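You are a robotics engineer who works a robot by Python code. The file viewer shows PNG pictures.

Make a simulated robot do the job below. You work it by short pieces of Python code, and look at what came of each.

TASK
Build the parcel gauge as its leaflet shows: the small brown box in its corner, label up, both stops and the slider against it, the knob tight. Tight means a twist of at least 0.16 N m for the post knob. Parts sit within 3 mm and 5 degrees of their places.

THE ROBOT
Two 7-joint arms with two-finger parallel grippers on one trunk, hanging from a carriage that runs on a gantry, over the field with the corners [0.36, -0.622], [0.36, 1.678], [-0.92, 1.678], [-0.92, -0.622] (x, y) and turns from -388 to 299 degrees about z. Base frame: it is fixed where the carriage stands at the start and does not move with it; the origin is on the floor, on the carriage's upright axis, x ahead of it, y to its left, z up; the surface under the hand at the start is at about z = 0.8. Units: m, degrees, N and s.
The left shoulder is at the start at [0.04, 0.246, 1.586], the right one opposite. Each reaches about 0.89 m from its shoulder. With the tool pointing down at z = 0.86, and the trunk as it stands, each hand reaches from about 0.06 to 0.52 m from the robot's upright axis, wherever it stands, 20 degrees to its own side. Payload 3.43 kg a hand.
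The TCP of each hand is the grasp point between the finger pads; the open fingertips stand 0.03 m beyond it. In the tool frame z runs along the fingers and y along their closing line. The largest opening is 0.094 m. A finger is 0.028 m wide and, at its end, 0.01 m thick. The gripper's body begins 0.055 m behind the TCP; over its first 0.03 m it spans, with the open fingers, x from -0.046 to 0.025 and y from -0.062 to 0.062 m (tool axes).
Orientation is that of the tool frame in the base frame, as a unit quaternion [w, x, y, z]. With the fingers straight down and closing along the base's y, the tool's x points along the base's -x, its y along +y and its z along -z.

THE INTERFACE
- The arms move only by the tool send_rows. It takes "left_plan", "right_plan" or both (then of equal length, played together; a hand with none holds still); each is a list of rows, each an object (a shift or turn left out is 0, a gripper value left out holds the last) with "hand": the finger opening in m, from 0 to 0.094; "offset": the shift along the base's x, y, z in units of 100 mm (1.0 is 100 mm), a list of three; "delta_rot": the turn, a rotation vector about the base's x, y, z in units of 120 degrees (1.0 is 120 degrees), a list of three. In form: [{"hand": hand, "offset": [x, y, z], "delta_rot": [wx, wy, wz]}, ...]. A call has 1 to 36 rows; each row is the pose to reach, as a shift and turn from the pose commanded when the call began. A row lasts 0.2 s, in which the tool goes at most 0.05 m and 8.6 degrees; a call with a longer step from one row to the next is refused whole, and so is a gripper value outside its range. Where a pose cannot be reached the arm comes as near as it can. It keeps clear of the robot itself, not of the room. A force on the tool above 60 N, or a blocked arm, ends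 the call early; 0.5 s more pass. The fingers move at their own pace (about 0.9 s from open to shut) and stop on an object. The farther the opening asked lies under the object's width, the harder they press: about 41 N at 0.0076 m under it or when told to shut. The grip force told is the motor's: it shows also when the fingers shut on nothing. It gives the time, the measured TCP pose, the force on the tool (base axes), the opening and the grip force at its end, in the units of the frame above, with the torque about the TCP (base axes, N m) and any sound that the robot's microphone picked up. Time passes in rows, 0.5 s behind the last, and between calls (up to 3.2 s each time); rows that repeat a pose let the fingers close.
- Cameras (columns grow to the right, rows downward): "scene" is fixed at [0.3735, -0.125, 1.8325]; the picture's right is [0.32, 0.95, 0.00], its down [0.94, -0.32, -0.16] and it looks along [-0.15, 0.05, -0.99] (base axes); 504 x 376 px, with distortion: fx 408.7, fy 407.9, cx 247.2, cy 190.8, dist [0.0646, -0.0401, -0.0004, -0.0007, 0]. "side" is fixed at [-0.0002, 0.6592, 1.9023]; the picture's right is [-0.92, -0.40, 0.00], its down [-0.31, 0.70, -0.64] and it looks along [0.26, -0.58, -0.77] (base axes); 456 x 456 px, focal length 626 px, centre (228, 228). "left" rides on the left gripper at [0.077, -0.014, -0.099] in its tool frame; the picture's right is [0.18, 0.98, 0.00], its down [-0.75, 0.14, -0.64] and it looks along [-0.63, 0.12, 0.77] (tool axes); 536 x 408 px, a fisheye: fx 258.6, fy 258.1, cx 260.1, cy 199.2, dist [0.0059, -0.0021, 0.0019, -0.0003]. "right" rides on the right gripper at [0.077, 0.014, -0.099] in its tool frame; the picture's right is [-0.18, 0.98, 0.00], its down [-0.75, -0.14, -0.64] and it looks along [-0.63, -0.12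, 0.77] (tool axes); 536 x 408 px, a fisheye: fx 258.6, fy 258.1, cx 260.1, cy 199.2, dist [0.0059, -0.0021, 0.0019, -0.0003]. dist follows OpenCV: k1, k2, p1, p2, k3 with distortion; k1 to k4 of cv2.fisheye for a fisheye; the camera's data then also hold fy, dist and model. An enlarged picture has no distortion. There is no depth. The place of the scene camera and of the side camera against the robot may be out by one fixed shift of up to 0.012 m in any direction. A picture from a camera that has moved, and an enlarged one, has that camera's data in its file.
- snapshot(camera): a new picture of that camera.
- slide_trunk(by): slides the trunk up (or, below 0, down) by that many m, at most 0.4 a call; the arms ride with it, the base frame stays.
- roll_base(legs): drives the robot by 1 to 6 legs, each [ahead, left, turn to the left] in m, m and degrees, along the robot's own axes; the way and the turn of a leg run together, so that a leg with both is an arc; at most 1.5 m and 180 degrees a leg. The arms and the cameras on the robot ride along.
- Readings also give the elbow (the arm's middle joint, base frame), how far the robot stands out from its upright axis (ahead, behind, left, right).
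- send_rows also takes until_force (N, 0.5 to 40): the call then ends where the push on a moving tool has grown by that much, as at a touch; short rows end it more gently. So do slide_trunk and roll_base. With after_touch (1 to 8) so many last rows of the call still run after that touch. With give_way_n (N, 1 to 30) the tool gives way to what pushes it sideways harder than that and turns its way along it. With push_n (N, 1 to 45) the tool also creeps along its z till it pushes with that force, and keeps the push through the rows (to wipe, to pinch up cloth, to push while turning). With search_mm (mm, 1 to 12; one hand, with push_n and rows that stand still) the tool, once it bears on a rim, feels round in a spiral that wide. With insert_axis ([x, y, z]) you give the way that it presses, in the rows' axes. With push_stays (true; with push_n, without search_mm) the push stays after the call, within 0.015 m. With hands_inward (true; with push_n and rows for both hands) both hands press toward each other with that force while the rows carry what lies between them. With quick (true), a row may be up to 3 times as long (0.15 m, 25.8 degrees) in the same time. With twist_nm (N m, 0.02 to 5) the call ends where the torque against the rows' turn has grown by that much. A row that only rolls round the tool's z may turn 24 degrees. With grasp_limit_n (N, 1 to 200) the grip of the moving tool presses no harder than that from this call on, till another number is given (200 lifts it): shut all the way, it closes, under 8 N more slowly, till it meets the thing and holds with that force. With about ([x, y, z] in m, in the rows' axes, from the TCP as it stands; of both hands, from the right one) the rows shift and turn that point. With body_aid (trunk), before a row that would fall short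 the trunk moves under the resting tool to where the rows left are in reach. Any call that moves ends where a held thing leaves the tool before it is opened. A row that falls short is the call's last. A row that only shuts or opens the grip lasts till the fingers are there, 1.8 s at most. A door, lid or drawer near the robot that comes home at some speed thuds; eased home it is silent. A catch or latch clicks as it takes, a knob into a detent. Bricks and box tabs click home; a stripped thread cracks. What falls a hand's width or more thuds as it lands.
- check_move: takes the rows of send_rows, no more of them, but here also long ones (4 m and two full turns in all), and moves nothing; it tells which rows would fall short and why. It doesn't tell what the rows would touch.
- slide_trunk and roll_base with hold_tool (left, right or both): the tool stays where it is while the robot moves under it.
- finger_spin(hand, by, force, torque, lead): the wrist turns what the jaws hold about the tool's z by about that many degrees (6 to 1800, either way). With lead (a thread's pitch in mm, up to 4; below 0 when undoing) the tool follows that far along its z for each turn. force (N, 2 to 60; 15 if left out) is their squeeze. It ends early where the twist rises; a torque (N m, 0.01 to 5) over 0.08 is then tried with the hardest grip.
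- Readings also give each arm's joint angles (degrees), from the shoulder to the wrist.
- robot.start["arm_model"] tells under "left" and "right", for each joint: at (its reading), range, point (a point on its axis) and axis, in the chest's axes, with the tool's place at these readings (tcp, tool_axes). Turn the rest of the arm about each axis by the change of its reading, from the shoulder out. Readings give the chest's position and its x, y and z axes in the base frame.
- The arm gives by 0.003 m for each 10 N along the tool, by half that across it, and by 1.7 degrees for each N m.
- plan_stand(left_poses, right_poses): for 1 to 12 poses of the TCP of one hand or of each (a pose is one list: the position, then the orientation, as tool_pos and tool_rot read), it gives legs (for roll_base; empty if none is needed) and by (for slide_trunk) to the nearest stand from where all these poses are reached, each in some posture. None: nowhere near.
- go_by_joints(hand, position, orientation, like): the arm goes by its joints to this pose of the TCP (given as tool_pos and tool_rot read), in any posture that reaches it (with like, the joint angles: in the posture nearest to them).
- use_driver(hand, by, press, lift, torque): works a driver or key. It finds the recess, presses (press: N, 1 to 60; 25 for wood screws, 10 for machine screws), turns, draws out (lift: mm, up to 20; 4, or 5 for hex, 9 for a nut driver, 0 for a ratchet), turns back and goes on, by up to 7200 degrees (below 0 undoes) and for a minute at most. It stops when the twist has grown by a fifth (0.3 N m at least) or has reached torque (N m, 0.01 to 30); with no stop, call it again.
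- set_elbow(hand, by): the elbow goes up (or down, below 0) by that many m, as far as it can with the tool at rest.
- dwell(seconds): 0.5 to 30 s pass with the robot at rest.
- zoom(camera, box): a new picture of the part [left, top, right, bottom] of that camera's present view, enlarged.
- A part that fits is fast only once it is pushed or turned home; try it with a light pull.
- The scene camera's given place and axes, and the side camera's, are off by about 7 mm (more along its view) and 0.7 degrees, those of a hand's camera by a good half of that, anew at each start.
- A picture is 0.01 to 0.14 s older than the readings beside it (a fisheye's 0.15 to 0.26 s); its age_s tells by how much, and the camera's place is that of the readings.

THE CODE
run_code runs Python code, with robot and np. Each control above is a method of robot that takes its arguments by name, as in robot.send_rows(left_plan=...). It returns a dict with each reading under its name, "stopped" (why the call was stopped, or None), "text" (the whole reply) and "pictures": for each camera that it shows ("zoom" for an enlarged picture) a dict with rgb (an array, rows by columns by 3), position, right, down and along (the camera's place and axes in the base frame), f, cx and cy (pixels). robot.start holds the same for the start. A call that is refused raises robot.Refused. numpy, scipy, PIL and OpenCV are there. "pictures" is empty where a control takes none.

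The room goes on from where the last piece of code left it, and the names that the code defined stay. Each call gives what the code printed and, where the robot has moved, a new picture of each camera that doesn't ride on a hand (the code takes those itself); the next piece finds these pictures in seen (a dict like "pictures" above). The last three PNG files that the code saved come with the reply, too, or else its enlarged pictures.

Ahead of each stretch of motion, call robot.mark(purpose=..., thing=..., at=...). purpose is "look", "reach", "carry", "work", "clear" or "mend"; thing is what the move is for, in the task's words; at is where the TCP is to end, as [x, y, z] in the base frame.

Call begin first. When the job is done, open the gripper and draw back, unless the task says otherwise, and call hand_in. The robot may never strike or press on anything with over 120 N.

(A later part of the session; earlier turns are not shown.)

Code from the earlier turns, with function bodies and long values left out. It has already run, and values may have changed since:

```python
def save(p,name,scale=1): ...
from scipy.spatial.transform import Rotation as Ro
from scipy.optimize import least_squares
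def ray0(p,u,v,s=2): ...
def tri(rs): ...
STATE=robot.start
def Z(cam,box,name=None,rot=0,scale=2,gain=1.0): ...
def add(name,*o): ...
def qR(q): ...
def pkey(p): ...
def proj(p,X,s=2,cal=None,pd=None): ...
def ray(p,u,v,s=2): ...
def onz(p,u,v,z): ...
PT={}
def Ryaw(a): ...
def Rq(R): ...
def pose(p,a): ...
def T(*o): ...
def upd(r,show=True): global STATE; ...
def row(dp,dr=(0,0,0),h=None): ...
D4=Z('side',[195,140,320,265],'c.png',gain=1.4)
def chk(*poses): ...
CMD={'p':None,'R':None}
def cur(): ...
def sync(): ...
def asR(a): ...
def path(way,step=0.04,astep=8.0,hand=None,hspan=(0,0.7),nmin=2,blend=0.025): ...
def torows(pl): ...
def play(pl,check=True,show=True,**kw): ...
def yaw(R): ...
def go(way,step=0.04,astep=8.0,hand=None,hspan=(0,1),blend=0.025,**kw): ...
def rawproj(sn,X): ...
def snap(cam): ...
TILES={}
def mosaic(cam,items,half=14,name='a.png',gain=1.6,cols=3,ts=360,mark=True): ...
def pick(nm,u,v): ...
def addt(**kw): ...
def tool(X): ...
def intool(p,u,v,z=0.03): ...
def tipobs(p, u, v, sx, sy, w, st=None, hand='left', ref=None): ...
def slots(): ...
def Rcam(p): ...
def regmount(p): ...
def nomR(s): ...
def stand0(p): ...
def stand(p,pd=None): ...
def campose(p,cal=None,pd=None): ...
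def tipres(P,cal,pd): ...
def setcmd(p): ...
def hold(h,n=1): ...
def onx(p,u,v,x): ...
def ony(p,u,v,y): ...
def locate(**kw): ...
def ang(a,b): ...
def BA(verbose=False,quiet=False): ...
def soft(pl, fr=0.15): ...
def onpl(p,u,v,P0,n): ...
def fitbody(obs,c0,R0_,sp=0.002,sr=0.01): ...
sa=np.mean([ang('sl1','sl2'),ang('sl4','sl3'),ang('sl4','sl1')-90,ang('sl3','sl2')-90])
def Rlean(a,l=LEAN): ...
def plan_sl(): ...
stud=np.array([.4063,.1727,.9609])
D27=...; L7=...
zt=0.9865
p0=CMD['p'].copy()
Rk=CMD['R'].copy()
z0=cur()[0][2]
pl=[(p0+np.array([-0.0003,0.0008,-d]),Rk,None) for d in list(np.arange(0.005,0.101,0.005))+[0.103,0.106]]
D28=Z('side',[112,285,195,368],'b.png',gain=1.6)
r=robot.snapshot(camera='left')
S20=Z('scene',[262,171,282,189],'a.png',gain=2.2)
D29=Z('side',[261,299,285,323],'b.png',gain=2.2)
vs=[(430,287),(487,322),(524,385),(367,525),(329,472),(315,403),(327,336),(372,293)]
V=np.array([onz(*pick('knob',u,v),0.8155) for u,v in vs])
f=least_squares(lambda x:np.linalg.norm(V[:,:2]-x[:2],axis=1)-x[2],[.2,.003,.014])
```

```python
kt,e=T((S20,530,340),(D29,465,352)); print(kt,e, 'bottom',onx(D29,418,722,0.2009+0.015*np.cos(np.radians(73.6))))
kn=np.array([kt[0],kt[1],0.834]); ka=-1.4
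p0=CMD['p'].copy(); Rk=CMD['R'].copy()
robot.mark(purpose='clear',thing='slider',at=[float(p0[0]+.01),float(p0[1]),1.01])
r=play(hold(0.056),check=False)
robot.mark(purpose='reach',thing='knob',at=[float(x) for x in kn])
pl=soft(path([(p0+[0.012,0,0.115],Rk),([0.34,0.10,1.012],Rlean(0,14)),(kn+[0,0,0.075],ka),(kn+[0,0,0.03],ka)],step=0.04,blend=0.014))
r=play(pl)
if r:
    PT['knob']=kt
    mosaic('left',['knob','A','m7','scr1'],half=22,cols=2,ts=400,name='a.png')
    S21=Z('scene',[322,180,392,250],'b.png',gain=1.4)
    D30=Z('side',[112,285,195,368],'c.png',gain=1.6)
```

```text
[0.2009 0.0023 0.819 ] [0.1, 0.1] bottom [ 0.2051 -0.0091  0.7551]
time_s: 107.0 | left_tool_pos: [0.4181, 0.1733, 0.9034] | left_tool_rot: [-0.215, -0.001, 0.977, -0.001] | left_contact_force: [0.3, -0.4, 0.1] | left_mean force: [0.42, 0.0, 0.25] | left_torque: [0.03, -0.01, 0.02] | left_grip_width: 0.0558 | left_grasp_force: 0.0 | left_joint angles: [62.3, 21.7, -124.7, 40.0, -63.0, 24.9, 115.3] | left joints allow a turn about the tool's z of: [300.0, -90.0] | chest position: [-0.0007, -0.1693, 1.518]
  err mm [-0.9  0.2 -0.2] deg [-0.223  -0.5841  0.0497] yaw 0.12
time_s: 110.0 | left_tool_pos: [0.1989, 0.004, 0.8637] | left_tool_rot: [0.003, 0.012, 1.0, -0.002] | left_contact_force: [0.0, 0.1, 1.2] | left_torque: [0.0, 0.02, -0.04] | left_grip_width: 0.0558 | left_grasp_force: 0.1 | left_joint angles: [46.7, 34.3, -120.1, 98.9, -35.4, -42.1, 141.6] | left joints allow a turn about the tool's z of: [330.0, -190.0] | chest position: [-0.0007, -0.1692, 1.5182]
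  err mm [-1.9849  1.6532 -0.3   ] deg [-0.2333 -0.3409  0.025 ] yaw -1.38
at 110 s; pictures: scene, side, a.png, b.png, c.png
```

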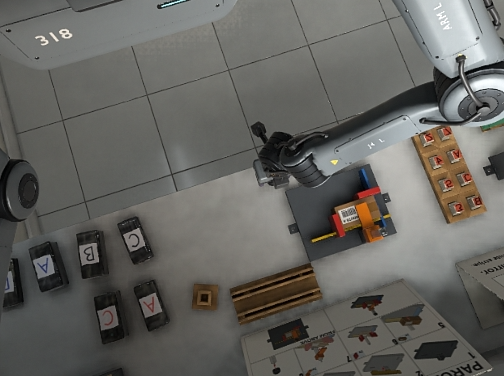

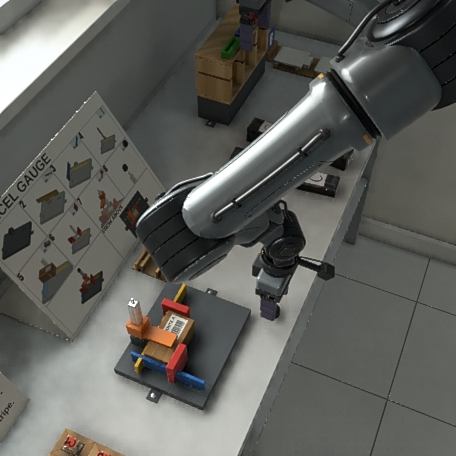

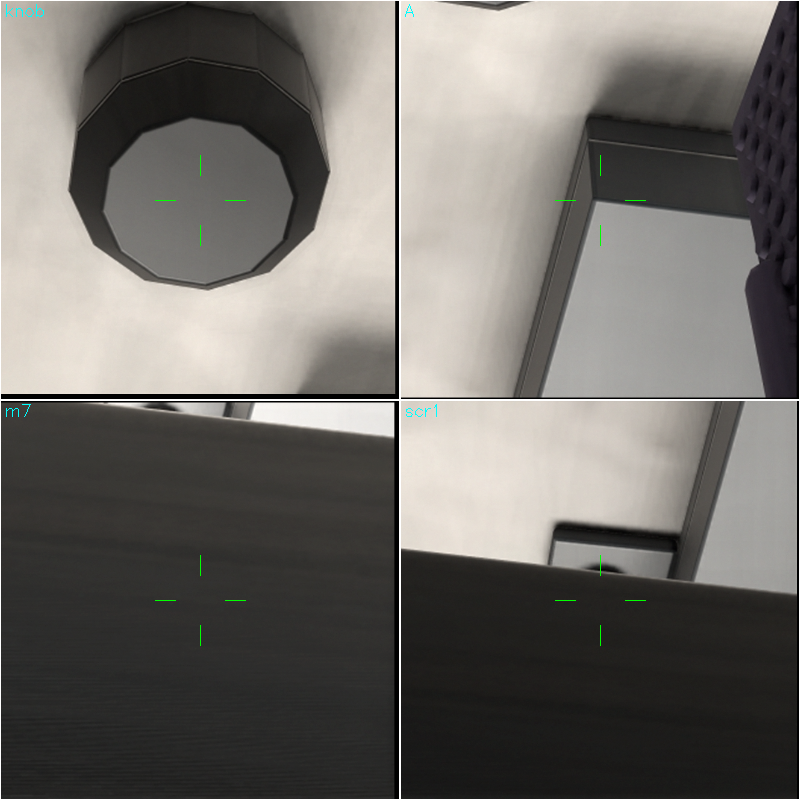

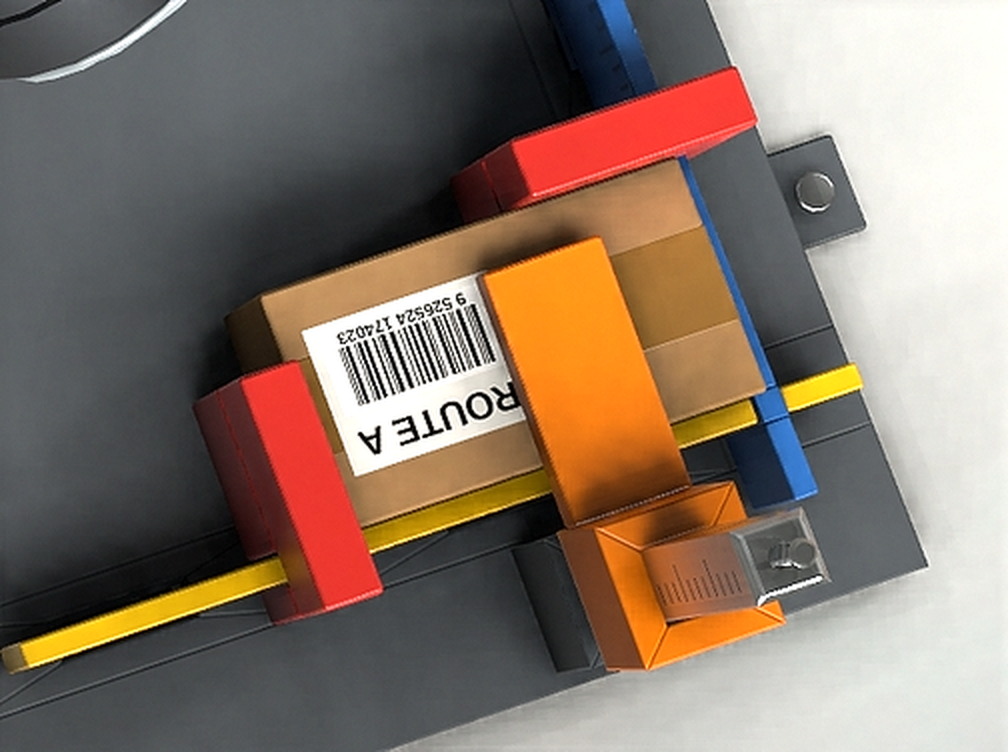

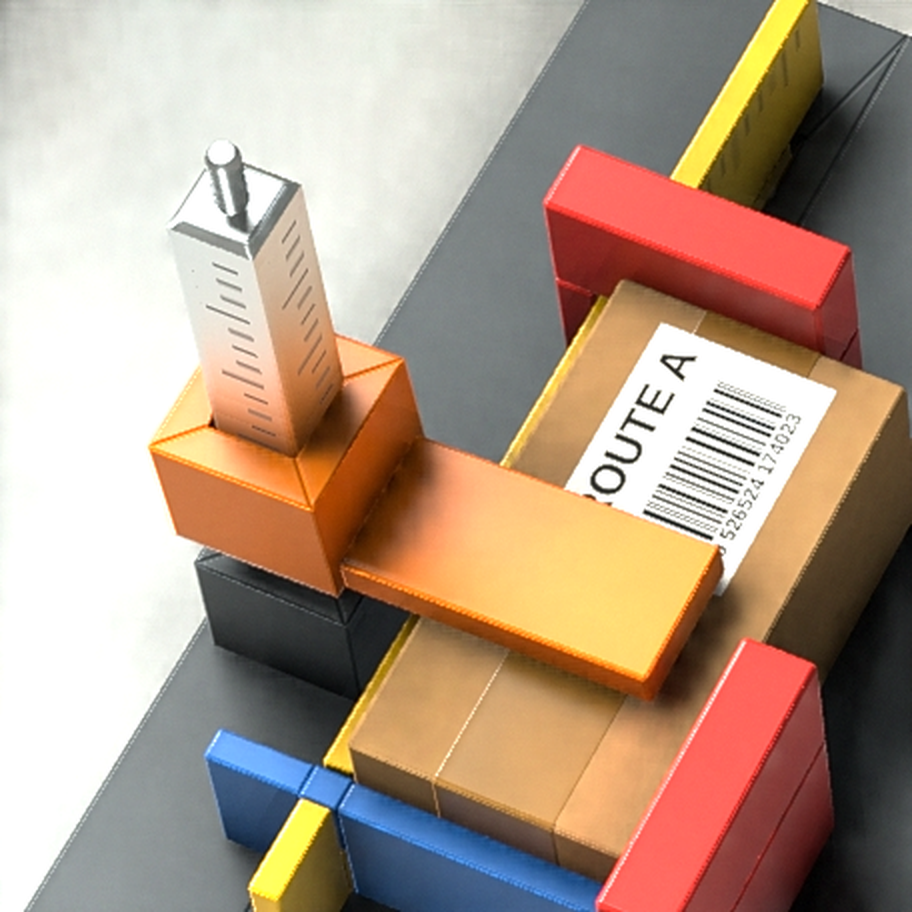

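```python
stud,e=T((S21,804,552),(D30,223,151)); print('stud',stud,e)
print('arm',T((S21,601,237),(D30,645,679)),T((S21,484,272),(D30,718,546)),'collar',T((S21,734,481),(D30,311,509)),T((S21,785,622),(D30,150,447)),sep='\n')
H15=locate(knob=(199,204),A=(594,199))
CMD['p']=CMD['p']+0.75*(stand(H15)[0]-CMD['p'])*[1,1,0]
pl=soft(path([(kn,ka)],step=0.015),0.3)
pl.append((pl[-1][0],pl[-1][1],0.0))
r=play(pl,grasp_limit_n=25)
L8=Z('left',[225,110,310,195],'a.png',gain=2.5)
D31=Z('side',[252,288,292,328],'b.png',gain=2)
```

```text
stud [0.4076 0.173  0.9617] [0.2, 0.2]
arm
(array([0.3321, 0.1872, 0.8692]), [0.2, 0.2])
(array([0.3317, 0.16  , 0.8698]), [0.3, 0.3])
collar
(array([0.3915, 0.1897, 0.8869]), [0.1, 0.1])
(array([0.423 , 0.1895, 0.8851]), [0.2, 0.2])
stand [0.1988 0.0033 0.8645] yaw -1.26 z [ 0.007  -0.0034 -1.    ] shift [-0.4549  0.2805  0.2807] res mm 0.34955825421300757
time_s: 113.3 | left_tool_pos: [0.2029, 0.0018, 0.8352] | left_tool_rot: [0.004, 0.011, 1.0, 0.002] | left_contact_force: [0.7, 0.5, 0.7] | left_torque: [-0.02, 0.0, 0.0] | left_grip_width: 0.0284 | left_grasp_force: 24.1 | left_joint angles: [44.7, 31.1, -121.2, 92.1, -31.9, -39.8, 139.4] | left joints allow a turn about the tool's z of: [330.0, -190.0] | chest position: [-0.0007, -0.1691, 1.5186]
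  err mm [ 2.0151 -0.5468  1.2   ] deg [ 0.2236 -0.4611  0.1395] yaw -1.26
at 113 s; pictures: scene, side, a.png, b.png
```

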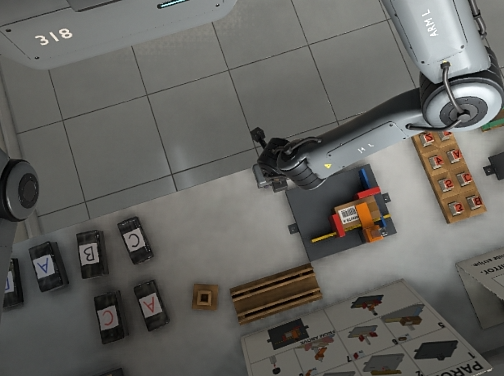

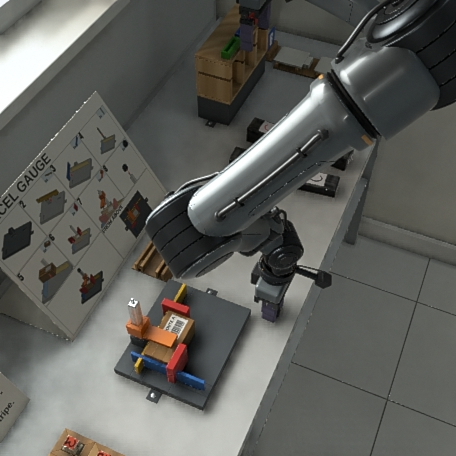

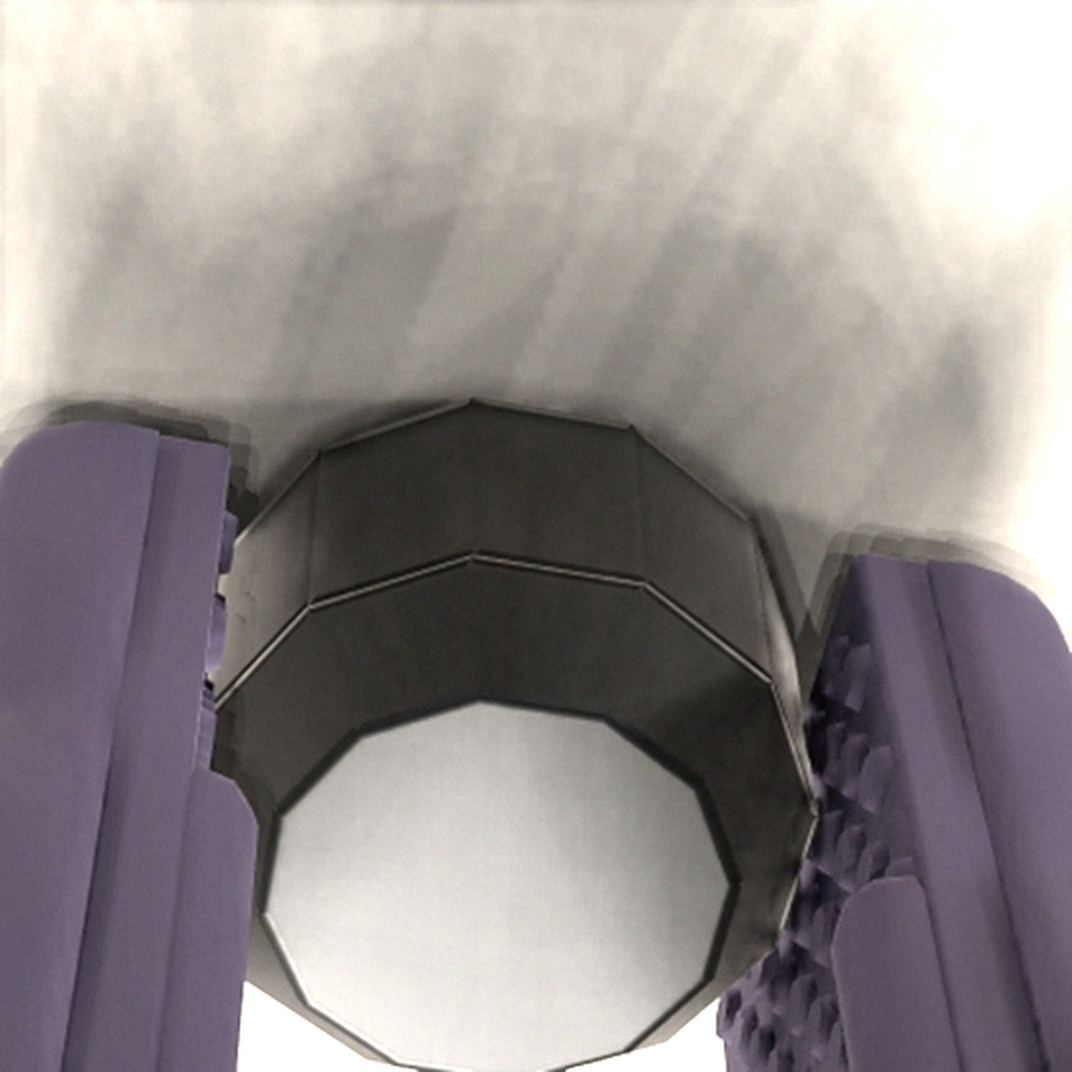

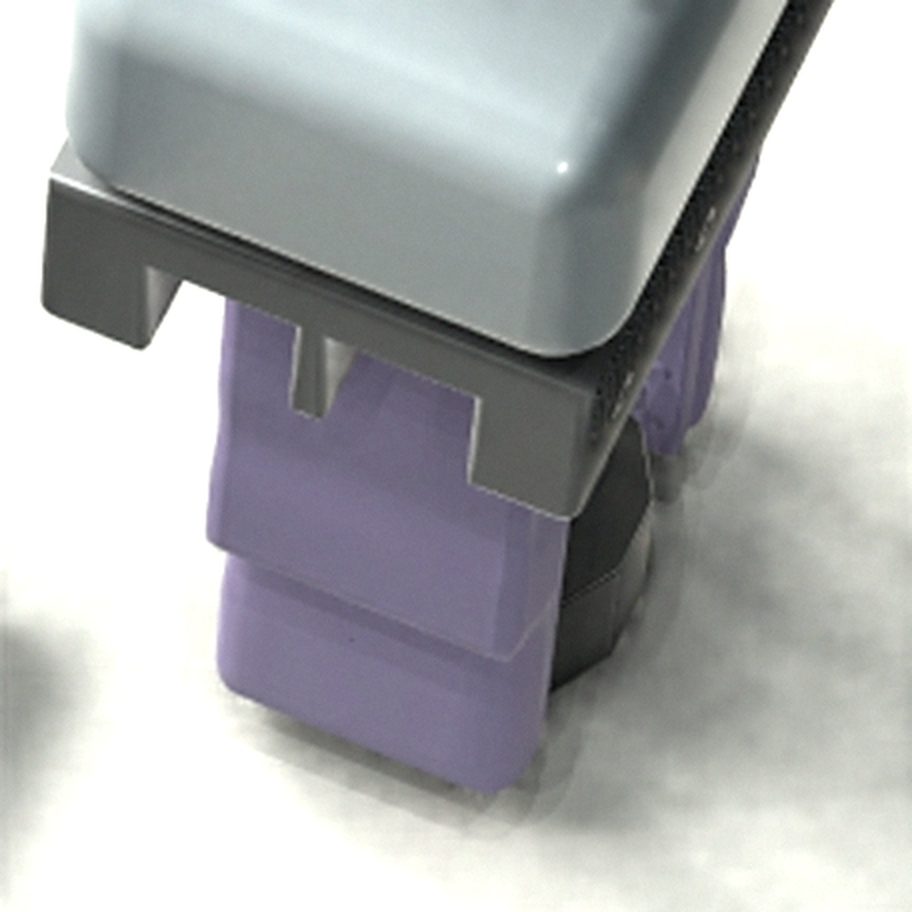

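```python
o,R=stand(L8)
kc=np.mean([onz(L8,u,v,0.819) for u,v in[(481,697),(735,887),(263,914),(607,717),(303,1005),(712,978),(356,737),(702,782),(279,817)]],0)
V=np.array([onz(L8,u,v,0.819) for u,v in[(481,697),(735,887),(263,914),(607,717),(303,1005),(712,978),(356,737),(702,782),(279,817)]])
f=least_squares(lambda x:np.linalg.norm(V[:,:2]-x[:2],axis=1)-x[2],[.2,.003,.011]); print(f.x,'in tool',(np.r_[f.x[:2],.819]-o)@R,o)
V=np.array([onz(L8,u,v,0.801) for u,v in[(320,452),(472,400),(632,426),(752,517)]]); print(np.linalg.norm(V[:,:2]-f.x[:2],axis=1))
print('collar bottom',T((D30,341,596),(D30,341,596)) if False else ony(D30,341,596,0.1897),ony(D30,177,531,0.1895),'arm bottom',ony(D30,650,701,.1872),ony(D30,345,585,.1875),'arm top root',ony(D30,344,562,.1875))
print('on the table',PT['sl1'],PT['sl2'],onpl(D4,598,633,PT['sl1'],np.array([-np.sin(np.radians(sa)),np.cos(np.radians(sa)),0])),onpl(D4,786,622,PT['sa1'],np.array([-np.sin(np.radians(sa)),np.cos(np.radians(sa)),0])),PT['sa1'])
print('label',T((S21,302,330),(D30,836,391)),T((S21,357,476),(D30,661,323)),'box',T((S21,769,387),(D30,349,746)))
D32=Z('side',[135,318,185,358],'a.png',gain=1.6)
```

```text
[0.2018 0.0023 0.011 ] in tool [0.0006 0.0001 0.016 ] [0.2023 0.0022 0.835 ]
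[0.0157 0.016  0.016  0.0158]
collar bottom [0.3893 0.1897 0.8598] [0.4215 0.1895 0.8586] arm bottom [0.3315 0.1872 0.8621] [0.3898 0.1875 0.8596] arm top root [0.3889 0.1875 0.8679]
on the table [ 0.2762 -0.213   0.8273] [ 0.3046 -0.199   0.8273] [ 0.2757 -0.2132  0.7997] [ 0.224  -0.2409  0.7998] [ 0.2244 -0.2407  0.8061]
label (array([0.3305, 0.1197, 0.8599]), [0.1, 0.1]) (array([0.3646, 0.1198, 0.8598]), [0.1, 0.1]) box (array([0.3747, 0.2137, 0.859 ]), [0.2, 0.2])
at 113 s; pictures: a.png
```

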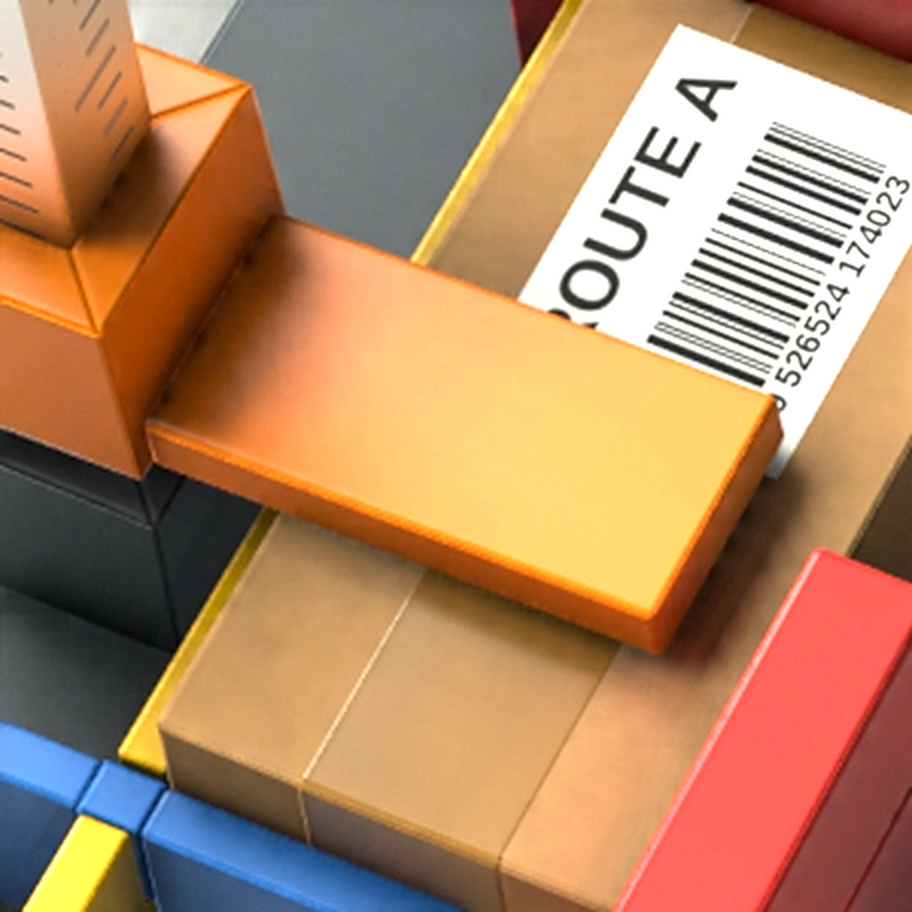

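```python
CMD['p']=(CMD['p']+stand(L8)[0])/2; p0=CMD['p'].copy()
TK=np.array([stud[0]+0.0004,stud[1],1.002])
robot.mark(purpose='carry',thing='knob',at=[float(TK[0]),float(TK[1]),0.992])
pl=soft(path([([p0[0],p0[1],0.885],ka),([0.36,0.13,1.018],0),([TK[0],TK[1],1.022],0),(TK,0)],step=0.035,blend=0.014))
r=play(pl)
if r:
    PT['studt']=stud
    mosaic('left',['A','B','C','D','m7','scr1'],half=10,cols=3,ts=280,name='a.png')
    L9=Z('left',[215,95,315,195],'b.png',gain=2)
    D33=Z('side',[108,272,158,322],'c.png',gain=1.7)
```

```text
time_s: 116.2 | left_tool_pos: [0.409, 0.1736, 1.0019] | left_tool_rot: [0.003, 0.0, 1.0, 0.001] | left_contact_force: [0.2, 0.2, 0.1] | left_torque: [0.01, -0.02, 0.01] | left_grip_width: 0.0284 | left_grasp_force: 24.2 | left_joint angles: [71.0, 54.8, -111.2, 95.2, -53.7, -14.3, 128.2] | left joints allow a turn about the tool's z of: [310.0, -50.0] | chest position: [0.0007, -0.1685, 1.5195]
  err mm [ 1.0209  0.5969 -0.1   ] deg [ 0.1146 -0.3438  0.    ] yaw 0.0
outside A 146.6427439376608 -63.461945645729145
outside B 365.03394818396333 -32.33804873111089
at 116 s; pictures: scene, side, a.png, b.png, c.png
```

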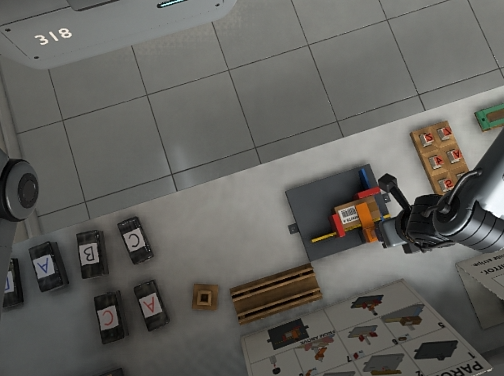

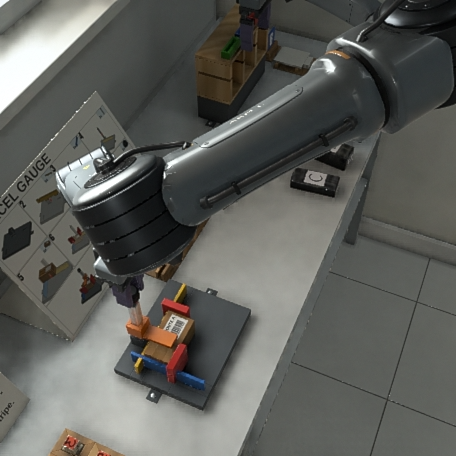

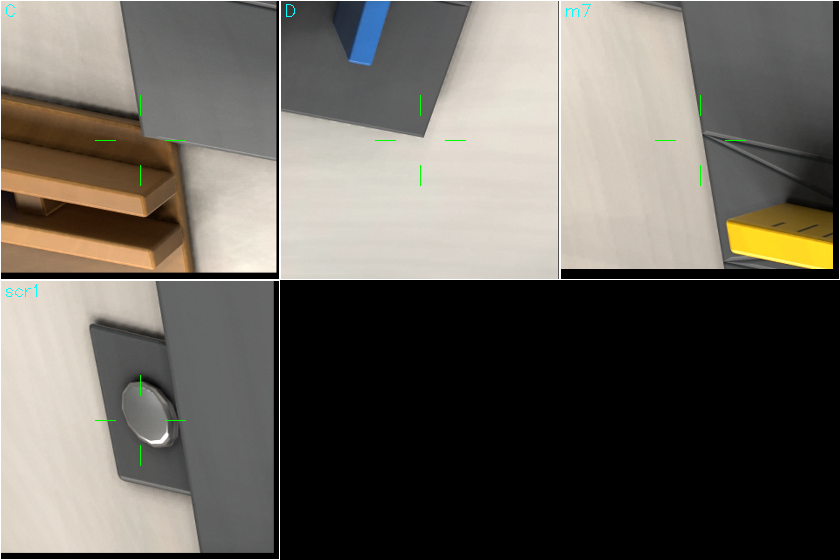

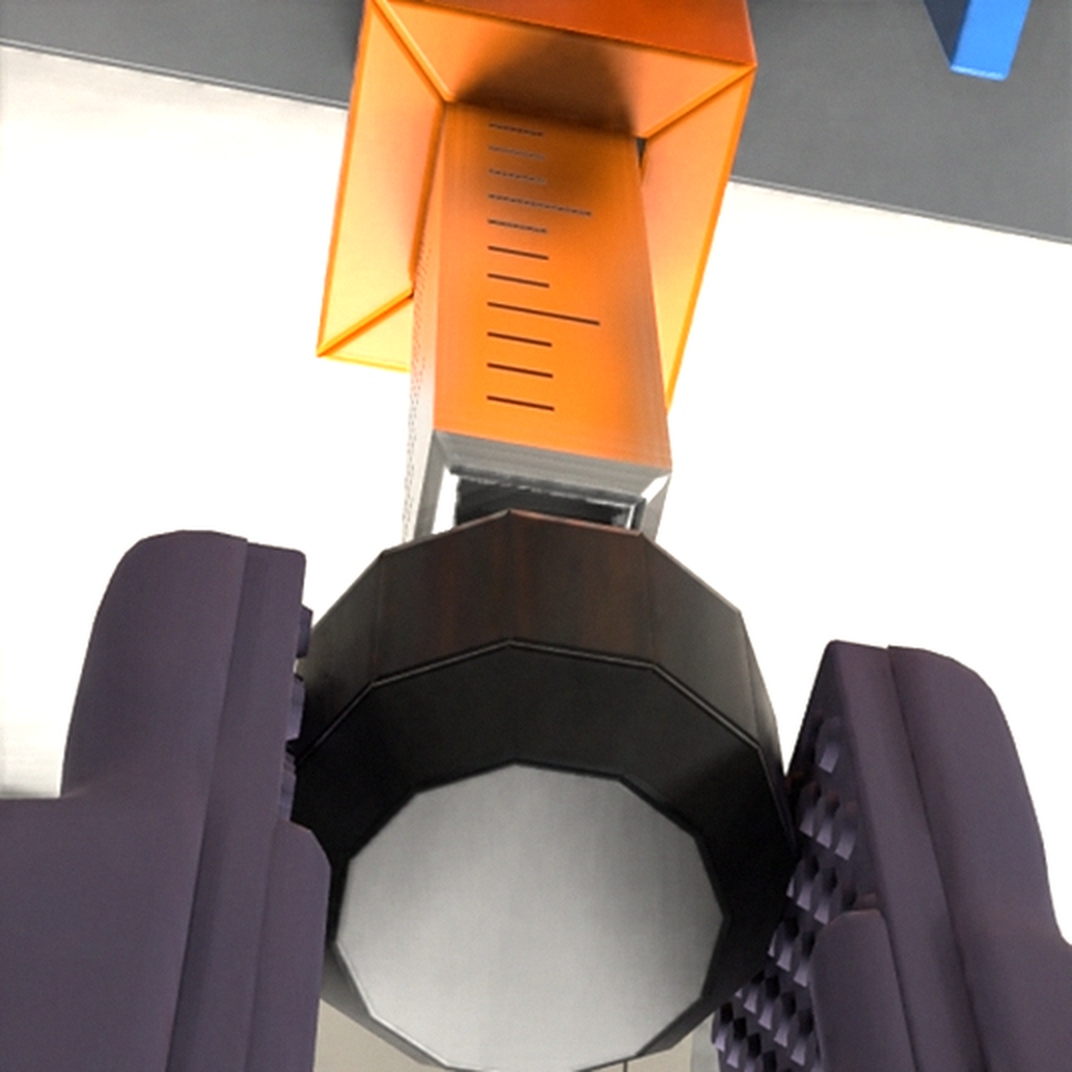

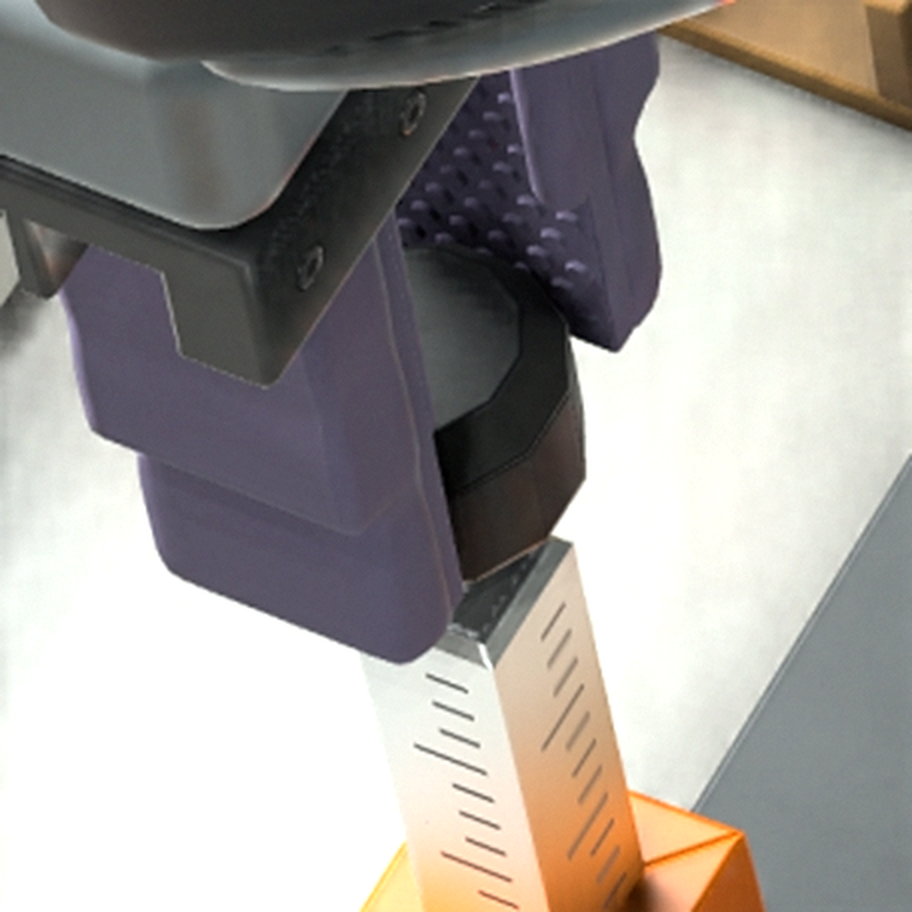

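```python
PT['q1']=T((S21,729,531),(D30,301,186),(D33,573,541))[0]; PT['q2']=T((S21,805,508),(D30,250,255),(D33,492,668))[0]; PT['q3']=T((S21,831,580),(D30,169,228))[0]
PT['c2']=T((S21,734,481),(D30,311,509))[0]; PT['c4']=T((S21,649,668),(D30,222,318))[0]
print(PT['q1'],PT['q2'],PT['q3'],(PT['q1']+PT['q3'])/2,stud)
TILES['q1']=(L9,np.array([0,0.]),2,(0,0)); TILES['q2']=TILES['q1']; TILES['c2']=TILES['q1']
H16=locate(C=(144,136),D=(424,137),m7=(703,133),q1=(434,431),q2=(672,471),c2=(756,66))
o,R=stand(H16)
vb=[T((L9,511,510),(D33,585,478)),T((L9,641,532),(D33,548,541)),T((L9,741,613),(D33,478,580))]; print(vb)
def kv(a,z,r=.015): return (r*np.cos(np.radians(a)),r*np.sin(np.radians(a)),z)
c,Rs=fitbody([(kv(225,0),(L9,383,553)),(kv(195,0),(L9,511,510)),(kv(165,0),(L9,641,532)),(kv(135,0),(L9,741,613)),(kv(195,0),(D33,585,478)),(kv(165,0),(D33,548,541)),(kv(135,0),(D33,478,580)),
 (kv(195,.0195,.011),(L9,518,760)),(kv(165,.0195,.011),(L9,621,778)),(kv(105,.0195,.011),(L9,731,917)),(kv(285,.0195,.011),(L9,333,945)),(kv(195,.0195,.011),(D33,520,307)),(kv(165,.0195,.011),(D33,521,357))],o+[0,0,-.035],np.eye(3),sp=.003,sr=.02)
print('knob bottom',c,np.degrees(Ro.from_matrix(Rs).as_rotvec()),'stud',stud,'cmd',CMD['p'])
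```

```text
[0.3995 0.1654 0.9463] [0.3997 0.1813 0.9471] [0.415  0.1813 0.9462] [0.4072 0.1734 0.9463] [0.4076 0.173  0.9617]
stand [0.4092 0.1731 1.0026] yaw 0.14 z [ 0.0079  0.0002 -1.    ] shift [ 1.1701 -0.3045  0.1926] res mm 0.5704006092931392
[(array([0.3934, 0.1693, 0.9674]), [0.3, 0.3]), (array([0.3933, 0.1769, 0.9672]), [0.4, 0.4]), (array([0.397 , 0.1837, 0.9678]), [0.4, 0.4])]
 fit res mm 2.5038458239368877
knob bottom [0.4067 0.1742 0.9701] [5.2661 0.2849 3.7545] stud [0.4076 0.173  0.9617] cmd [0.408 0.173 1.002]
at 116 s; pictures: none, as the robot has not moved
```

```python
p0=CMD['p'].copy(); Rk=CMD['R'].copy(); z0=cur()[0][2]
pl=[(p0+np.array([0,0,-d]),Rk,None) for d in (0.003,0.005,0.007,0.009,0.011,0.013,0.015,0.017,0.019)]
r=play(pl,until_force=4)
print(cur()[0][2]-z0)
L10=Z('left',[215,95,315,195],'b.png',gain=2)
D34=Z('side',[108,272,158,322],'c.png',gain=1.7)
```

```text
time_s: 118.6 | left_tool_pos: [0.4092, 0.1722, 0.9869] | left_tool_rot: [0.003, 0.0, 1.0, 0.001] | left_contact_force: [0.7, 0.3, -0.4] | left_torque: [0.04, 0.05, -0.03] | left_grip_width: 0.0284 | left_grasp_force: 24.5 | left_joint angles: [69.9, 53.2, -112.5, 93.0, -51.4, -14.1, 127.6] | left joints allow a turn about the tool's z of: [310.0, -50.0] | chest position: [-0.0, -0.1686, 1.5194] | stopped in row 9 (left hand): the force on the tool changed by as much as was asked; the commanded pose now lies on the row's line, as far along as the tool got
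STOPPED stopped in row 9 (left hand): the force on the tool changed by as much as was asked; the commanded pose now lies on the row's line, as far along as the tool got
  err mm [0. 0. 0.] deg [0. 0. 0.] yaw 0.0
-0.015000000000000013
at 119 s; pictures: scene, side, b.png, c.png
```

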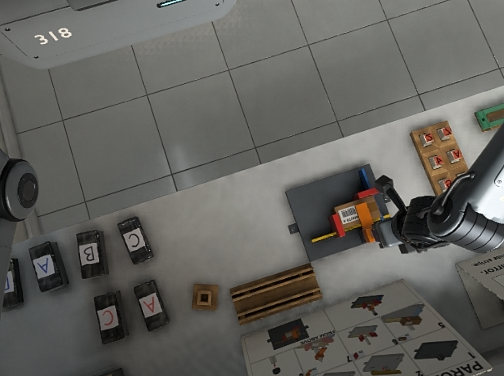

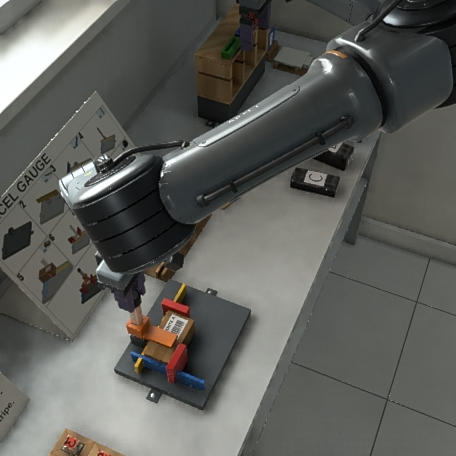

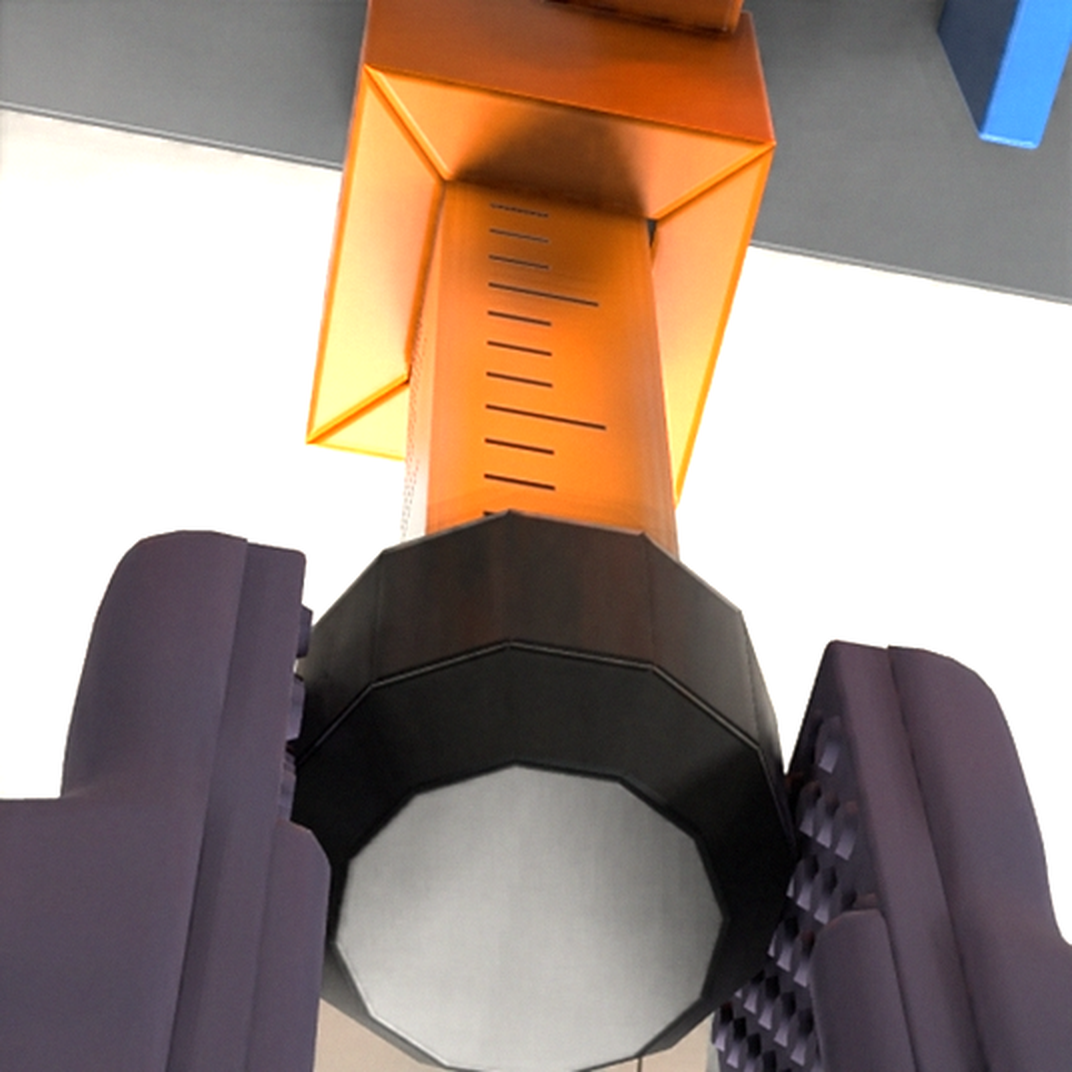

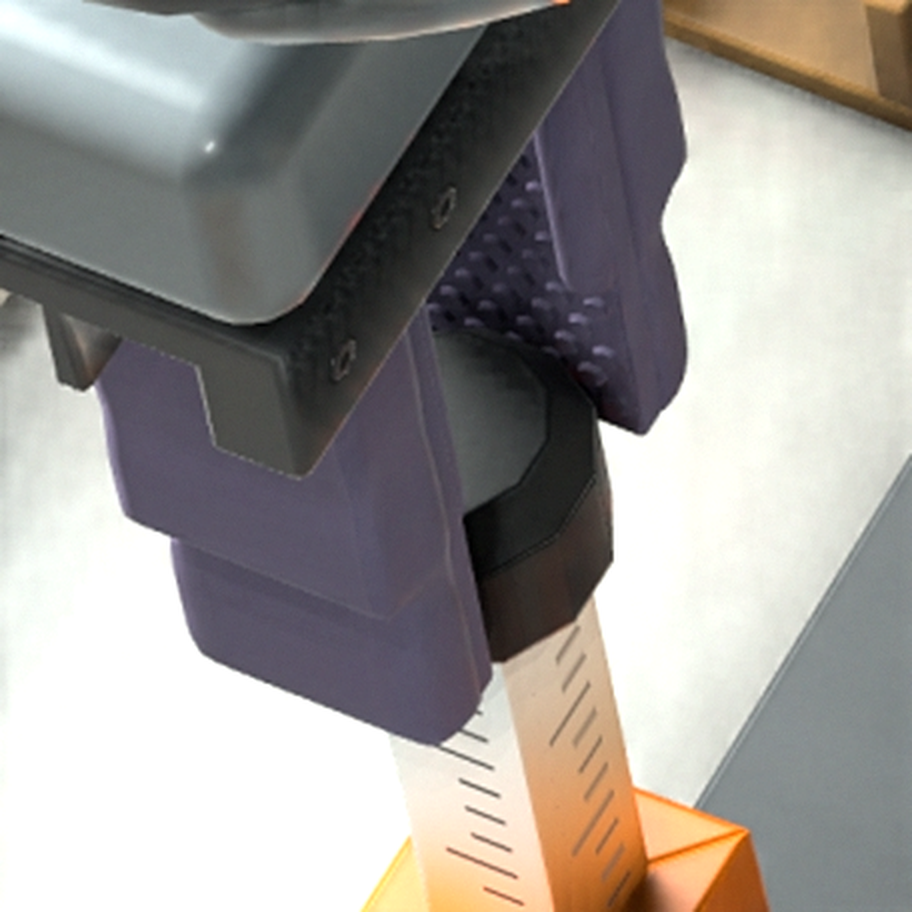

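```python
robot.mark(purpose='work',thing='post knob',at=[0.408,0.173,0.983])
r=upd(robot.finger_spin(hand='left',by=1800,force=15,torque=0.22,lead=1.0)); sync()
L11=Z('left',[195,75,335,215],'b.png',gain=2)
D35=Z('side',[105,268,195,358],'c.png',gain=1.7)
```

```text
time_s: 181.7 | left_tool_pos: [0.4055, 0.1732, 0.9827] | left_tool_rot: [0.005, -0.567, 0.824, -0.003] | left_contact_force: [-0.8, -0.3, -0.1] | left_mean force: [-0.22, 0.23, 0.05] | left_torque: [0.0, 0.0, -0.01] | left_grip_width: 0.0437 | left_grasp_force: 0.1 | left_joint angles: [56.5, 55.2, -93.7, 91.6, -57.7, -19.6, -169.4] | chest position: [-0.0019, -0.1696, 1.5198] | fingers rolled: 1190.0 | strokes: 7
at 182 s; pictures: scene, side, b.png, c.png
```

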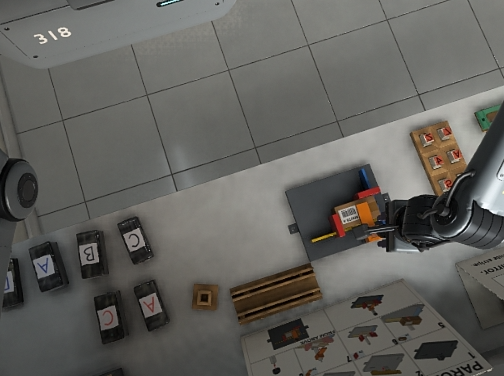

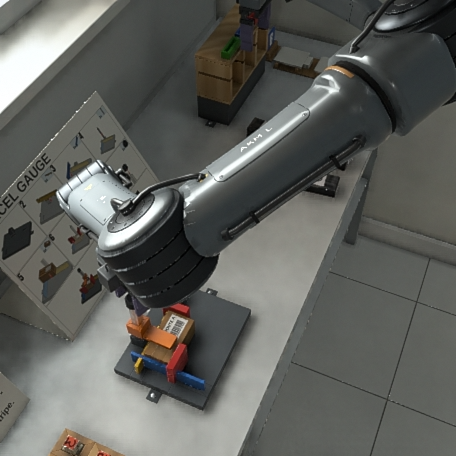

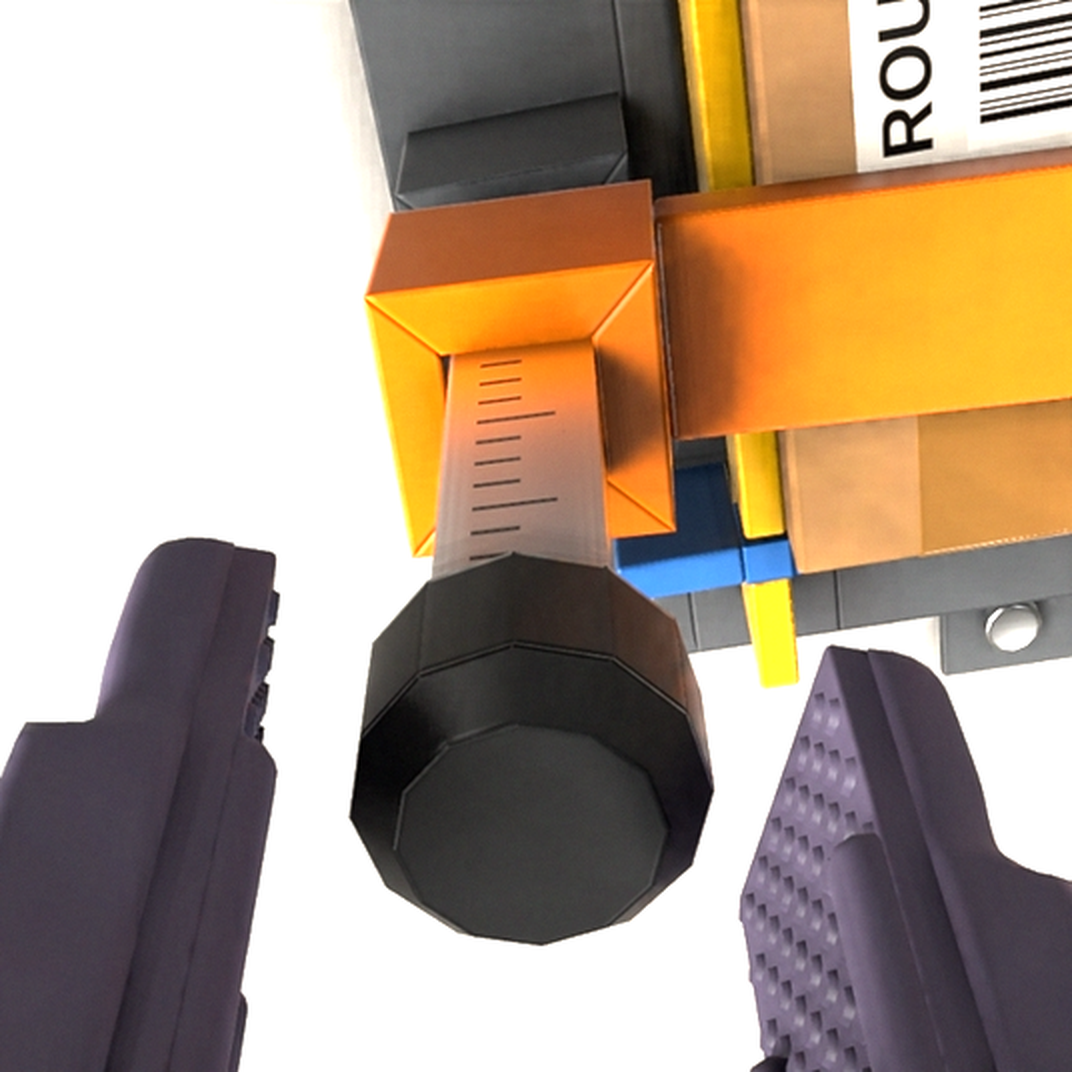

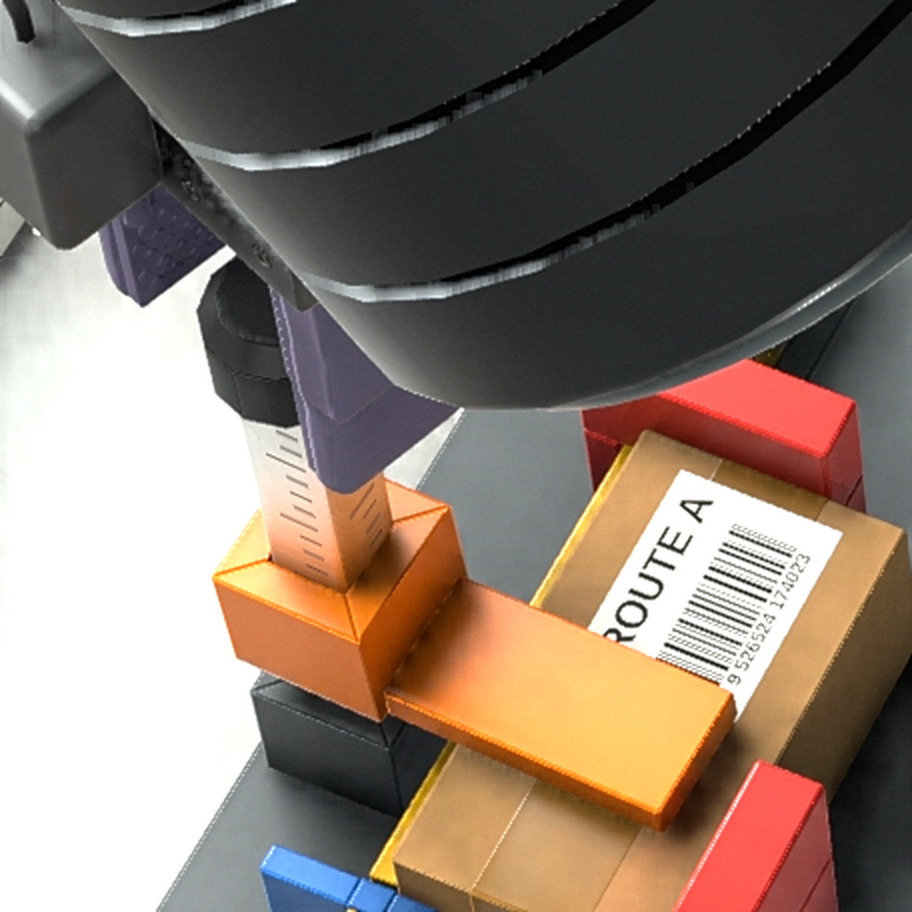

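```python
print(STATE['text']); print({k:v for k,v in STATE.items() if k not in('text','pictures') and not k.startswith(('left_','right_'))})
V=[(517,724),(596,733),(653,773),(670,836),(625,916),(543,940),(460,926),(405,873),(399,797),(450,747)]
def knobtop(p,V):
    def res(x):
        W=np.array([onz(p,u,v,x[2]) for u,v in V]); return np.linalg.norm(W[:,:2]-x[:2],axis=1)-0.011
    f=least_squares(res,[.406,.173,.968],x_scale=.001); return f.x,np.abs(f.fun).max()
print(knobtop(L11,V))
V0=[(518,760),(621,778),(700,835),(731,917),(708,1002),(637,1057),(368,1019),(333,945),(349,860),(414,793)]
print(knobtop(L10,V0),knobtop(L9,V0))
```

```text
time_s: 181.7
left_tool_pos: [0.4055, 0.1732, 0.9827]
left_tool_rot: [0.005, -0.567, 0.824, -0.003]
left_contact_force: [-0.8, -0.3, -0.1]
left_mean force: [-0.22, 0.23, 0.05]
left_torque: [0.0, 0.0, -0.01]
left_grip_width: 0.0437
left_grasp_force: 0.1
left_joint angles: [56.5, 55.2, -93.7, 91.6, -57.7, -19.6, -169.4]
left_elbow: [0.2256, 0.3359, 1.3994]
right_tool_pos: [0.4878, -0.5798, 1.0411]
right_tool_rot: [0.0, 0.001, 1.0, 0.001]
right_contact_force: [0.2, -0.1, 0.7]
right_mean force: [-0.03, -0.02, 0.14]
right_torque: [0.0, -0.02, -0.03]
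right_grip_width: 0.0941
right_grasp_force: 0.0
right_joint angles: [13.8, 4.8, 19.8, 85.0, -0.9, -99.6, -19.5]
right_elbow: [0.146, -0.4538, 1.2001]
trunk travel left (down, up): [-0.673, 0.108]
robot x, y, heading: [0.0005, -0.1721, -0.4]
stands out: [0.537, 0.094, 0.578, 0.472]
chest position: [-0.0019, -0.1696, 1.5198]
chest axes: [[1.0, -0.002, 0.0], [0.002, 1.0, 0.0], [0.0, 0.0, 1.0]]
fingers rolled: 1190.0
strokes: 7
{'stopped': None, 'time_s': 181.7, 'trunk travel left (down, up)': [-0.673, 0.108], 'robot x, y, heading': [0.0005, -0.1721, -0.4], 'stands out': [0.537, 0.094, 0.578, 0.472], 'chest position': [-0.0019, -0.1696, 1.5198], 'chest axes': [[1.0, -0.002, 0.0], [0.002, 1.0, 0.0], [0.0, 0.0, 1.0]], 'fingers rolled': 1190.0, 'strokes': 7}
(array([0.406 , 0.1733, 0.9667]), np.float64(0.00032520469700278616))
(array([0.4082, 0.1724, 0.9708]), np.float64(0.00016735717937729246)) (array([0.316 , 0.1536, 1.1012]), np.float64(2.978537902431633e-11))
at 182 s; pictures: none, as the robot has not moved
```

```python
r=upd(robot.finger_spin(hand='left',by=720,force=15,torque=0.22,lead=1.0)); sync()
L12=Z('left',[195,75,335,215],'b.png',gain=2)
D36=Z('side',[105,268,195,358],'c.png',gain=1.7)
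```

```text
time_s: 216.3 | left_tool_pos: [0.4069, 0.1723, 0.9829] | left_tool_rot: [0.0, 0.914, 0.405, 0.001] | left_contact_force: [-0.5, 0.3, -0.5] | left_mean force: [0.16, 0.05, -0.05] | left_torque: [0.01, -0.01, 0.02] | left_grip_width: 0.045 | left_grasp_force: 0.2 | left_joint angles: [35.8, 52.8, -62.6, 89.0, -68.9, -29.1, -19.3] | chest position: [-0.0019, -0.1696, 1.5198] | fingers rolled: 246.0 | strokes: 4 | stopped: the twist at the wrist rose to the torque asked for
STOPPED the twist at the wrist rose to the torque asked for
at 216 s; pictures: scene, side, b.png, c.png
```

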